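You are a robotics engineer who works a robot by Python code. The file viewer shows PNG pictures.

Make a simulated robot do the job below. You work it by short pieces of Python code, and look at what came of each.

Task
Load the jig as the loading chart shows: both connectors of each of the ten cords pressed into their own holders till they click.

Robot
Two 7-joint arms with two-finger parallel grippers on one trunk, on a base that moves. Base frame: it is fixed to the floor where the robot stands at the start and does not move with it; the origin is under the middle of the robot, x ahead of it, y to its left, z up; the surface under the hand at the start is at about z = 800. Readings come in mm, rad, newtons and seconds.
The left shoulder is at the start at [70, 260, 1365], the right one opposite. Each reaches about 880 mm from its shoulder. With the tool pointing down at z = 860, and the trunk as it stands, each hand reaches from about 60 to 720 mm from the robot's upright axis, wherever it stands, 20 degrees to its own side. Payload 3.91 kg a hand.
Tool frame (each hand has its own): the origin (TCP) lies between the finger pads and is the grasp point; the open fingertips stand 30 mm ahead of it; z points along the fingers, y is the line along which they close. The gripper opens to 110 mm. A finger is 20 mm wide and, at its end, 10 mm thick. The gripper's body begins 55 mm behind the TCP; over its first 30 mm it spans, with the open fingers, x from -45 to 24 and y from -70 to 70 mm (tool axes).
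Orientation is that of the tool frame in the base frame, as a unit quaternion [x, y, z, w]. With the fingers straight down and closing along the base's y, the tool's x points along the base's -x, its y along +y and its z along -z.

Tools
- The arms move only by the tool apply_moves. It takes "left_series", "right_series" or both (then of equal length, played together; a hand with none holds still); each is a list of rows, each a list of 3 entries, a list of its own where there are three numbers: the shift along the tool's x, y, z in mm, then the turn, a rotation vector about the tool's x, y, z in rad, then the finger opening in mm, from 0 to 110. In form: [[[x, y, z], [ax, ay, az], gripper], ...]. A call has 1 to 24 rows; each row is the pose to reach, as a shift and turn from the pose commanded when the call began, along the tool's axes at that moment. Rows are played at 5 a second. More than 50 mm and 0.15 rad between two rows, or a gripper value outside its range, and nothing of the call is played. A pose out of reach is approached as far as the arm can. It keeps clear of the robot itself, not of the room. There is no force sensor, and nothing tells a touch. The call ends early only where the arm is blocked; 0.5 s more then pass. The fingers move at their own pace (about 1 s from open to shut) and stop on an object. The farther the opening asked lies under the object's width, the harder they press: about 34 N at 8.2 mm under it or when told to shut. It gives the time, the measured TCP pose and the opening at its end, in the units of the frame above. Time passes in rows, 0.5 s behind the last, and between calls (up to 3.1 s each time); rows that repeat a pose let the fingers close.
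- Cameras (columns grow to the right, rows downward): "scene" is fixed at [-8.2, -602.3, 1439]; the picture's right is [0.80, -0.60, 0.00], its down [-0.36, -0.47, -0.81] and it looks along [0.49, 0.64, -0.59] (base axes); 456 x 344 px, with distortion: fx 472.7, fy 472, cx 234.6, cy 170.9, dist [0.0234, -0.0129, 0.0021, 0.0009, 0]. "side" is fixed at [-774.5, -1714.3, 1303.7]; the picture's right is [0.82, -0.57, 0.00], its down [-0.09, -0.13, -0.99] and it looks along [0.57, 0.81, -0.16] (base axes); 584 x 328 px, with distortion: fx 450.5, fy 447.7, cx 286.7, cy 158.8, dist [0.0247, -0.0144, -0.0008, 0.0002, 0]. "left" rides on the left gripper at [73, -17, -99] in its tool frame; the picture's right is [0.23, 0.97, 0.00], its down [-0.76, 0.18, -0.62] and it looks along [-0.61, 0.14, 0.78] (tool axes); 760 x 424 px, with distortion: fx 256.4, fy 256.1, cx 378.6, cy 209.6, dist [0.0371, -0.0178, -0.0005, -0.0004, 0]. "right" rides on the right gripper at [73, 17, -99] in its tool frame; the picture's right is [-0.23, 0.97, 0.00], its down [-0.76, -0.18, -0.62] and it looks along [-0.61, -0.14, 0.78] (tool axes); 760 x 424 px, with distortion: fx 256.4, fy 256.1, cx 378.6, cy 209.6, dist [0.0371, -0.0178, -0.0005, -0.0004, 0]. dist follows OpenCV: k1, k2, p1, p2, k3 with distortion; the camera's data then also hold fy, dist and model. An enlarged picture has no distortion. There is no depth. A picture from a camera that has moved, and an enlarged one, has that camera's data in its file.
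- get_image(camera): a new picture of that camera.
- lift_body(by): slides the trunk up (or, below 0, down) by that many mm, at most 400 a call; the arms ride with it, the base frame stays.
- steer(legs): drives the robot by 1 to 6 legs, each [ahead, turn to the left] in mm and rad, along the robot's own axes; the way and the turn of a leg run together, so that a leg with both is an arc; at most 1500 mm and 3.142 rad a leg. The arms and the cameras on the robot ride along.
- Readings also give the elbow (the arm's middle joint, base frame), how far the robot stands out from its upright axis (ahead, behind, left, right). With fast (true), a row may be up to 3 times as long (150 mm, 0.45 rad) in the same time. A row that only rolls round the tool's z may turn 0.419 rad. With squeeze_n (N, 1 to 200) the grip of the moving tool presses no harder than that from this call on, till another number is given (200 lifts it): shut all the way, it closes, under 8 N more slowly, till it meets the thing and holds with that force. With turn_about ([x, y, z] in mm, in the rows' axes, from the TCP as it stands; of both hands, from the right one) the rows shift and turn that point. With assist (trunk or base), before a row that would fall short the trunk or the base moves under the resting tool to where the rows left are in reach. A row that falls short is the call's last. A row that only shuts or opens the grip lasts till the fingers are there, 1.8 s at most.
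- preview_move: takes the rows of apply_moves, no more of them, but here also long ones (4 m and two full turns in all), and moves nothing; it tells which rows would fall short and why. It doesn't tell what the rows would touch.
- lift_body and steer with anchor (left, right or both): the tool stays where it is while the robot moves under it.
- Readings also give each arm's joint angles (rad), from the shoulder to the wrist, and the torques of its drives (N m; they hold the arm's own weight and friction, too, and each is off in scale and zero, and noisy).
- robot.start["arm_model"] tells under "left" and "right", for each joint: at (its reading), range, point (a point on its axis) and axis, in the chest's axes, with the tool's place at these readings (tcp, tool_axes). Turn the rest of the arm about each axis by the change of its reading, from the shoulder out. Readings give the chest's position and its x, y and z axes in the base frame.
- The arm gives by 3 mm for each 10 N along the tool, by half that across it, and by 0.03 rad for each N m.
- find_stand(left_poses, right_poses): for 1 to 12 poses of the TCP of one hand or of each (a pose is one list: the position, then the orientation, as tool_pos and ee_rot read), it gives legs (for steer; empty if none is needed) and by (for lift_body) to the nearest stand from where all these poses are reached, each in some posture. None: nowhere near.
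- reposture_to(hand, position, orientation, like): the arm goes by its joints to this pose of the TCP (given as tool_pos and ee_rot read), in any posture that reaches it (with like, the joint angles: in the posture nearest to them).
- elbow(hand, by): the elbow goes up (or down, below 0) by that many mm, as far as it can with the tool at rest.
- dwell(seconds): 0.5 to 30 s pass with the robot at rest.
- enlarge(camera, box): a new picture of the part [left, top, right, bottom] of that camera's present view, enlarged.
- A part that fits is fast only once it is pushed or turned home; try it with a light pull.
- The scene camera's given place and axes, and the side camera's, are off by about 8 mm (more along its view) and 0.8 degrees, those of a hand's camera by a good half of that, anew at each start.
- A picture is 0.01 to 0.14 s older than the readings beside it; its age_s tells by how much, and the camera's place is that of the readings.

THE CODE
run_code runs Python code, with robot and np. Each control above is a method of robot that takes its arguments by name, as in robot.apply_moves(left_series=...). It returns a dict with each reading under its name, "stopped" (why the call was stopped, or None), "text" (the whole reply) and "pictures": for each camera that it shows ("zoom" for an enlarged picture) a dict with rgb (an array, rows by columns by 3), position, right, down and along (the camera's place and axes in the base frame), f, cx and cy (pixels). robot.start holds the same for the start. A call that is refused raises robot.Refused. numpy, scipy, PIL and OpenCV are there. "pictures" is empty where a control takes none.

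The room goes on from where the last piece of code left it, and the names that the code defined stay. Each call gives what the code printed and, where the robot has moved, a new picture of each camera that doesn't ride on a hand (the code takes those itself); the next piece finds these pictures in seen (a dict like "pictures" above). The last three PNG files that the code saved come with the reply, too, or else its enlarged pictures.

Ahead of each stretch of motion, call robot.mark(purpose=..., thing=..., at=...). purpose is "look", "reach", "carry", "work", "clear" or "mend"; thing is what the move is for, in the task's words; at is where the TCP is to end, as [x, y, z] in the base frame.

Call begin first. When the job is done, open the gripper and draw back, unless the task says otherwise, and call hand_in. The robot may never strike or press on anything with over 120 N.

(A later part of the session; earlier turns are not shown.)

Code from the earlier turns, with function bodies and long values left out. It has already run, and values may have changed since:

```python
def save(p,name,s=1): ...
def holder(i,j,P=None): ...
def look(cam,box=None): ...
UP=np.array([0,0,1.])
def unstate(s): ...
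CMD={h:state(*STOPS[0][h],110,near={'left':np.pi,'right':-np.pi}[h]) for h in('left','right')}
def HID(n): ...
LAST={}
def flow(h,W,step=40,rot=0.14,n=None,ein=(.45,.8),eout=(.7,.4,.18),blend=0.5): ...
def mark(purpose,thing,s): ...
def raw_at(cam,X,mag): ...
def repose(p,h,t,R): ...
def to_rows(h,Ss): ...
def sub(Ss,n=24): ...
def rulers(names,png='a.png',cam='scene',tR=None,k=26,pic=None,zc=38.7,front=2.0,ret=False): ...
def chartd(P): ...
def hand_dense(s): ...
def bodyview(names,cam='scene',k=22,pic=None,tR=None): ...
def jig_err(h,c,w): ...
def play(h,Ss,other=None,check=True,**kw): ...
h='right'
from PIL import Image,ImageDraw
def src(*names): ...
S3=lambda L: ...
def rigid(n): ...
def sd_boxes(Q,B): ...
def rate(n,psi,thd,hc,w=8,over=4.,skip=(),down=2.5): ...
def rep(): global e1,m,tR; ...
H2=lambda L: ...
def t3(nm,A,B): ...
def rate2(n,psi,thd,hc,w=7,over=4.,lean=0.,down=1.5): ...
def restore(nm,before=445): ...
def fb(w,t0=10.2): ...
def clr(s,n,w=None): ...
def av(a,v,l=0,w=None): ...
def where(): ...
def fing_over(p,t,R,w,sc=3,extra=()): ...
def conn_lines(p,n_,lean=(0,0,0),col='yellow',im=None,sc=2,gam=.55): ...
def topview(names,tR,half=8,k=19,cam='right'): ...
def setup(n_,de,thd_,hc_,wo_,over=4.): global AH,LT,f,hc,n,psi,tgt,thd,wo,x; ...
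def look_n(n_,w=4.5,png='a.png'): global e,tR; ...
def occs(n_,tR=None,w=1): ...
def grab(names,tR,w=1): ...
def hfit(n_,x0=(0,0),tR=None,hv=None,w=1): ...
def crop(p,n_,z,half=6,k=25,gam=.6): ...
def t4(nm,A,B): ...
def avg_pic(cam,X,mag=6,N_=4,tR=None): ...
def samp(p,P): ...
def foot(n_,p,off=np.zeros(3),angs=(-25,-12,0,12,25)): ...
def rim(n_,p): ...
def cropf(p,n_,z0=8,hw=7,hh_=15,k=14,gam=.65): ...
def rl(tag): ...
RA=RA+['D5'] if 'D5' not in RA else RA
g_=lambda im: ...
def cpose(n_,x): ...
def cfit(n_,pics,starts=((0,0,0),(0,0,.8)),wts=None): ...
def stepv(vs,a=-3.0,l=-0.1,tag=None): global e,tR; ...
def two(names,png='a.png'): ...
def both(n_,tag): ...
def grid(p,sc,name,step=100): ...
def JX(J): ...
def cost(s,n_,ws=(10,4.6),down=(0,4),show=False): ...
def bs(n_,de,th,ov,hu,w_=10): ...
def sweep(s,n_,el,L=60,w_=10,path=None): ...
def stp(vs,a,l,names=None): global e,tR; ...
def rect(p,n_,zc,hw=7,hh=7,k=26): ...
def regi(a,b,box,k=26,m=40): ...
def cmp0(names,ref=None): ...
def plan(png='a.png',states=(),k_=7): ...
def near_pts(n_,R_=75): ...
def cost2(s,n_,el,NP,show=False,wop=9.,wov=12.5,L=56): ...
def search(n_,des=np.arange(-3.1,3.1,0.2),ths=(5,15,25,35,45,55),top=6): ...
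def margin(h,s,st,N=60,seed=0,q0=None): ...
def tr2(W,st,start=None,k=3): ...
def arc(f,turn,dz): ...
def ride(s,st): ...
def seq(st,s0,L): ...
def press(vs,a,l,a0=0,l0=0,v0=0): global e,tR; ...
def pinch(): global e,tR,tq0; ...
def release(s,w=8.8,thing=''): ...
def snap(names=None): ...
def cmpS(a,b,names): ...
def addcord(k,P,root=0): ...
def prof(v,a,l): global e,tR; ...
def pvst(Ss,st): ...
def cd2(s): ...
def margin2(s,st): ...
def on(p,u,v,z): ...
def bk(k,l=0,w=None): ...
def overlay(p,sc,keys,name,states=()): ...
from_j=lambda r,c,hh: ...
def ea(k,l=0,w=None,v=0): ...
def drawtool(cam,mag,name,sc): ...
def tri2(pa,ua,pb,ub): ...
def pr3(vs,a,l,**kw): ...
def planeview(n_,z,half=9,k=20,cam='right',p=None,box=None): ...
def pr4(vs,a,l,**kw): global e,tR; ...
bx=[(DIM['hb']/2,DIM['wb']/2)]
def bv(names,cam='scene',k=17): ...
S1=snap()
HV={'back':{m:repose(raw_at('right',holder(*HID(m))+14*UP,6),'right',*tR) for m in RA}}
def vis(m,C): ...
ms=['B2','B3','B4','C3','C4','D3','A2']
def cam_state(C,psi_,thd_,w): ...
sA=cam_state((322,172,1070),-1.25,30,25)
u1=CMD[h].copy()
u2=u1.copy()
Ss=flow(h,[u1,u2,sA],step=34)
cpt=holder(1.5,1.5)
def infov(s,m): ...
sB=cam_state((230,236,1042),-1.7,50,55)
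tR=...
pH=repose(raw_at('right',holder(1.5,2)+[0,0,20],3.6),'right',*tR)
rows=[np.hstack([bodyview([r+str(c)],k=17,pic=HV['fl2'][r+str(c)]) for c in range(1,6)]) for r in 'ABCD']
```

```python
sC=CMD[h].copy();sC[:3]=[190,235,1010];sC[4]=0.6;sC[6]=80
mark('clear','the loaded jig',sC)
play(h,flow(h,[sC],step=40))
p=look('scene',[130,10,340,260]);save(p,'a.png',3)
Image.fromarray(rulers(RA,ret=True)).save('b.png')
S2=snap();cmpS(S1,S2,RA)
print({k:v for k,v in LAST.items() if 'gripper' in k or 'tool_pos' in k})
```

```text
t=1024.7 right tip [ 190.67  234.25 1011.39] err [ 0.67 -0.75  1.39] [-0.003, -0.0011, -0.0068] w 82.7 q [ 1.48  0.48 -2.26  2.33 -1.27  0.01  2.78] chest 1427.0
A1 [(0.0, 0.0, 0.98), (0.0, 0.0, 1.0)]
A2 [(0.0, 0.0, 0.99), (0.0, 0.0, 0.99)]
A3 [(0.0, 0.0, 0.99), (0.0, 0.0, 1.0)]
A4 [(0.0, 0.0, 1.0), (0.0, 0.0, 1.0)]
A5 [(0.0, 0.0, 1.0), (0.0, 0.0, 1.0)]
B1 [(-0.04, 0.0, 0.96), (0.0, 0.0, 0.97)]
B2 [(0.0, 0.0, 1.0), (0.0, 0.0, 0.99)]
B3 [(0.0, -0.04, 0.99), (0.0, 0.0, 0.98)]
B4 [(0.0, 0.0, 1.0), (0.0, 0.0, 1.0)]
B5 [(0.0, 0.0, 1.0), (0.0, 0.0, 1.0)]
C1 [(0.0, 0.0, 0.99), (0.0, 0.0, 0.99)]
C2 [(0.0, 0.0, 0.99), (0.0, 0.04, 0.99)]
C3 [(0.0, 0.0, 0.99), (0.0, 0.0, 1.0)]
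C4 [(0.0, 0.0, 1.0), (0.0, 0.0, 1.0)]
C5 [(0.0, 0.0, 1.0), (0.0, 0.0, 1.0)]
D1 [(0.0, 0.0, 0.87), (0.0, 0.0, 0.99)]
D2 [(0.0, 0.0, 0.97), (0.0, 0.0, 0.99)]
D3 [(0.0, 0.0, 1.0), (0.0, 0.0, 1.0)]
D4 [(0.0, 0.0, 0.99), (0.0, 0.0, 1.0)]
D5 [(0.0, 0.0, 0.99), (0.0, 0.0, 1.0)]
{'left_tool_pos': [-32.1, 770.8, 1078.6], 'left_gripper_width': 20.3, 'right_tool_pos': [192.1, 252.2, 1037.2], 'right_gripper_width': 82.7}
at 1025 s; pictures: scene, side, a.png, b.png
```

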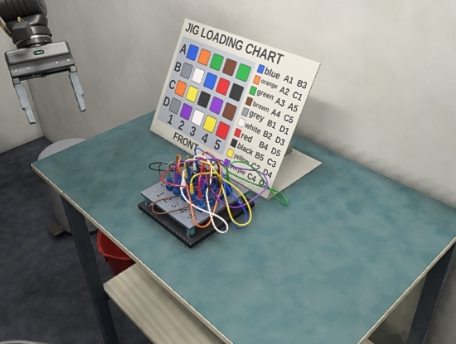

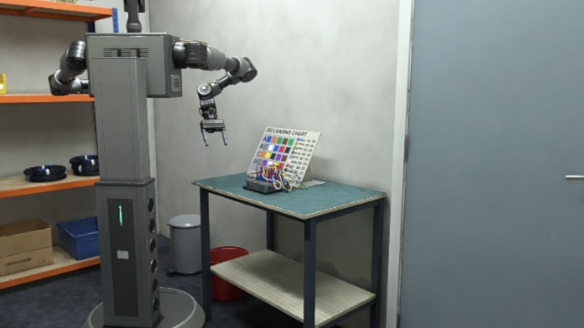

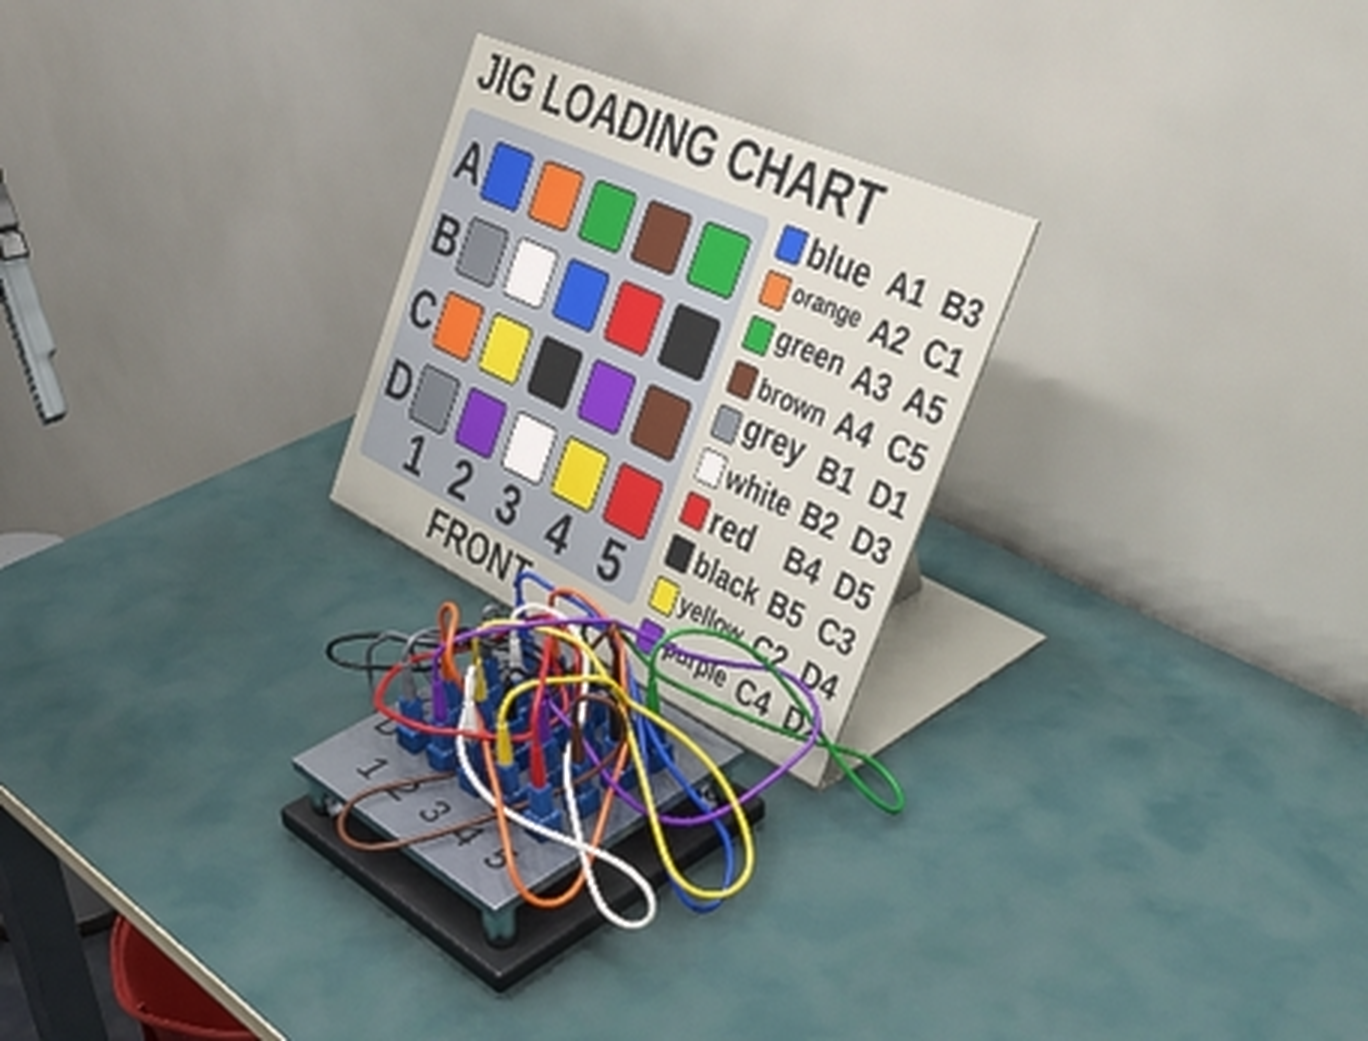

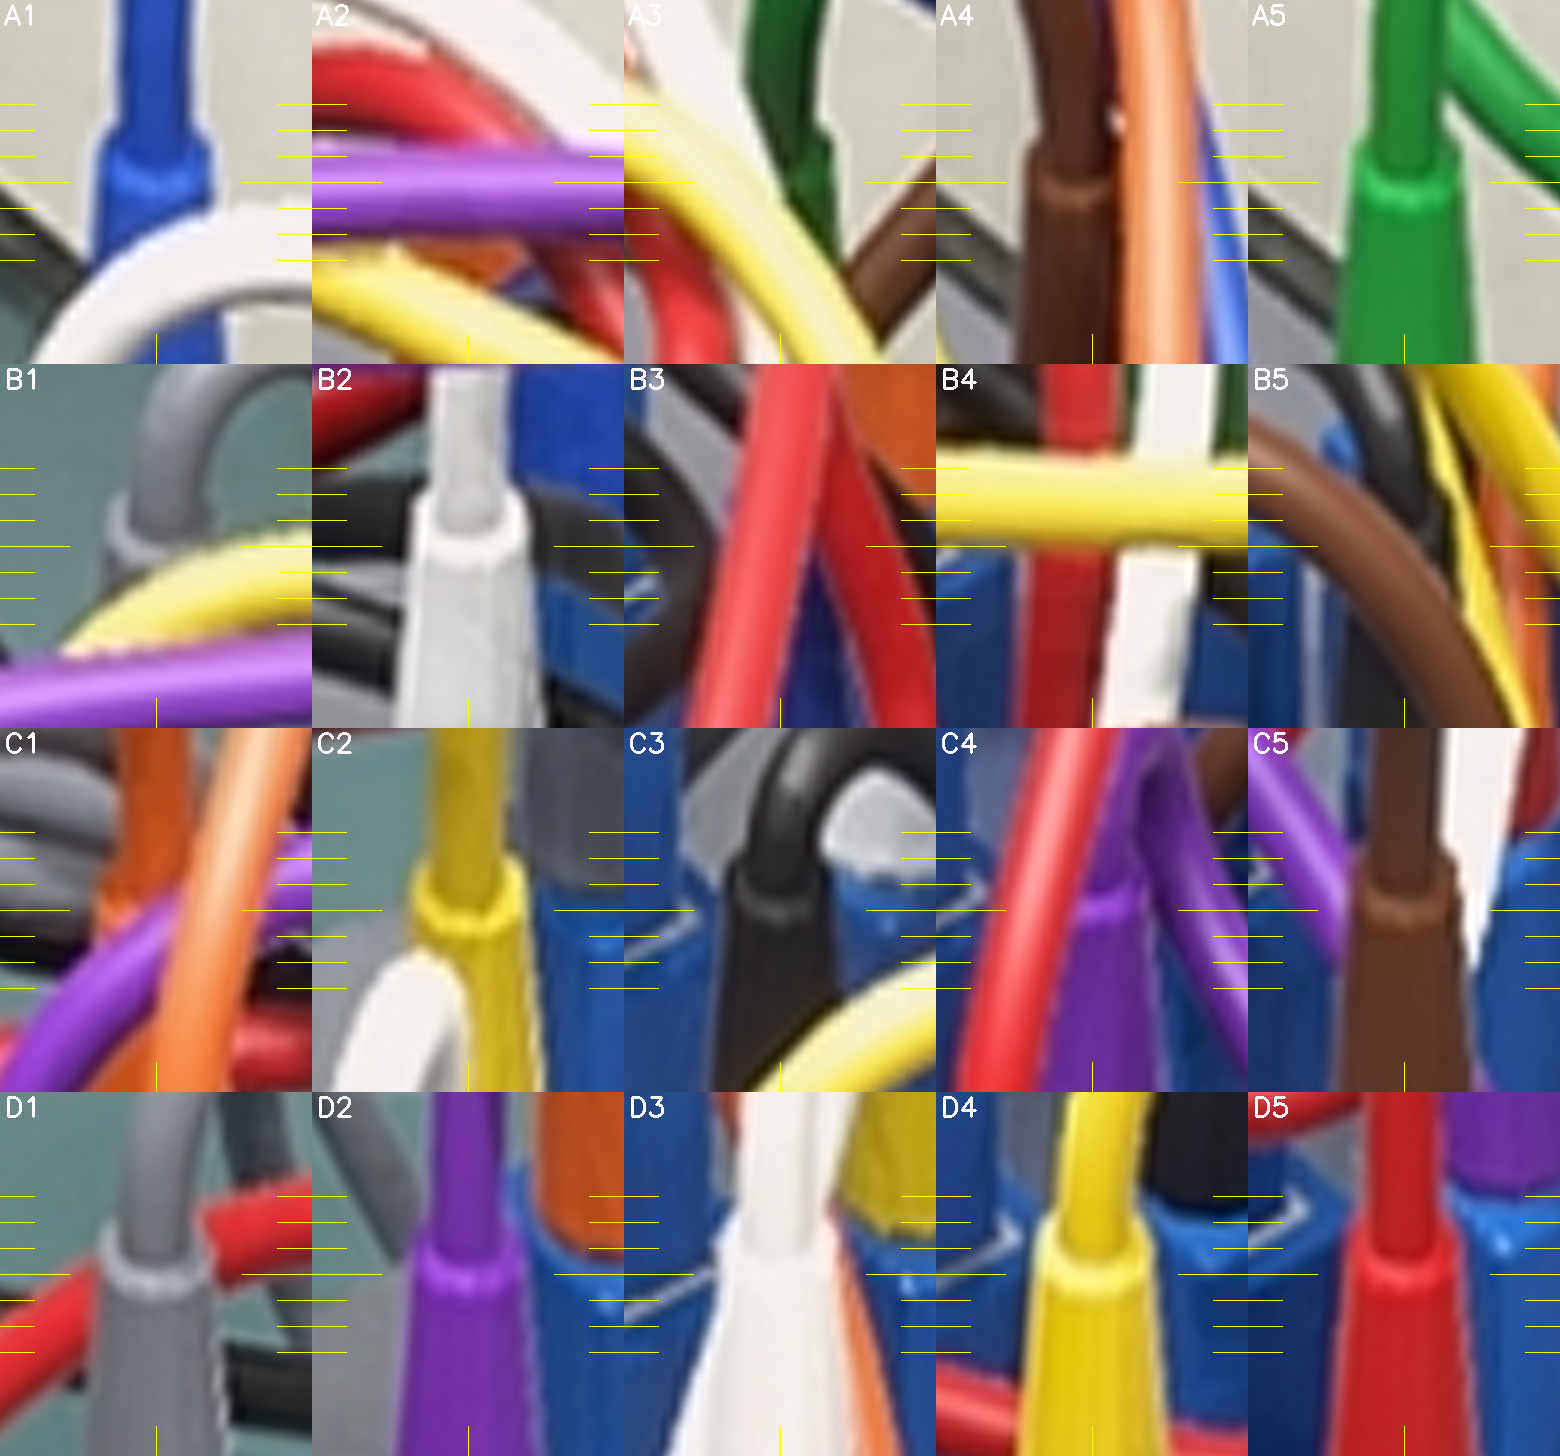

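Request:
hand_in()

```text
Handed in.
```

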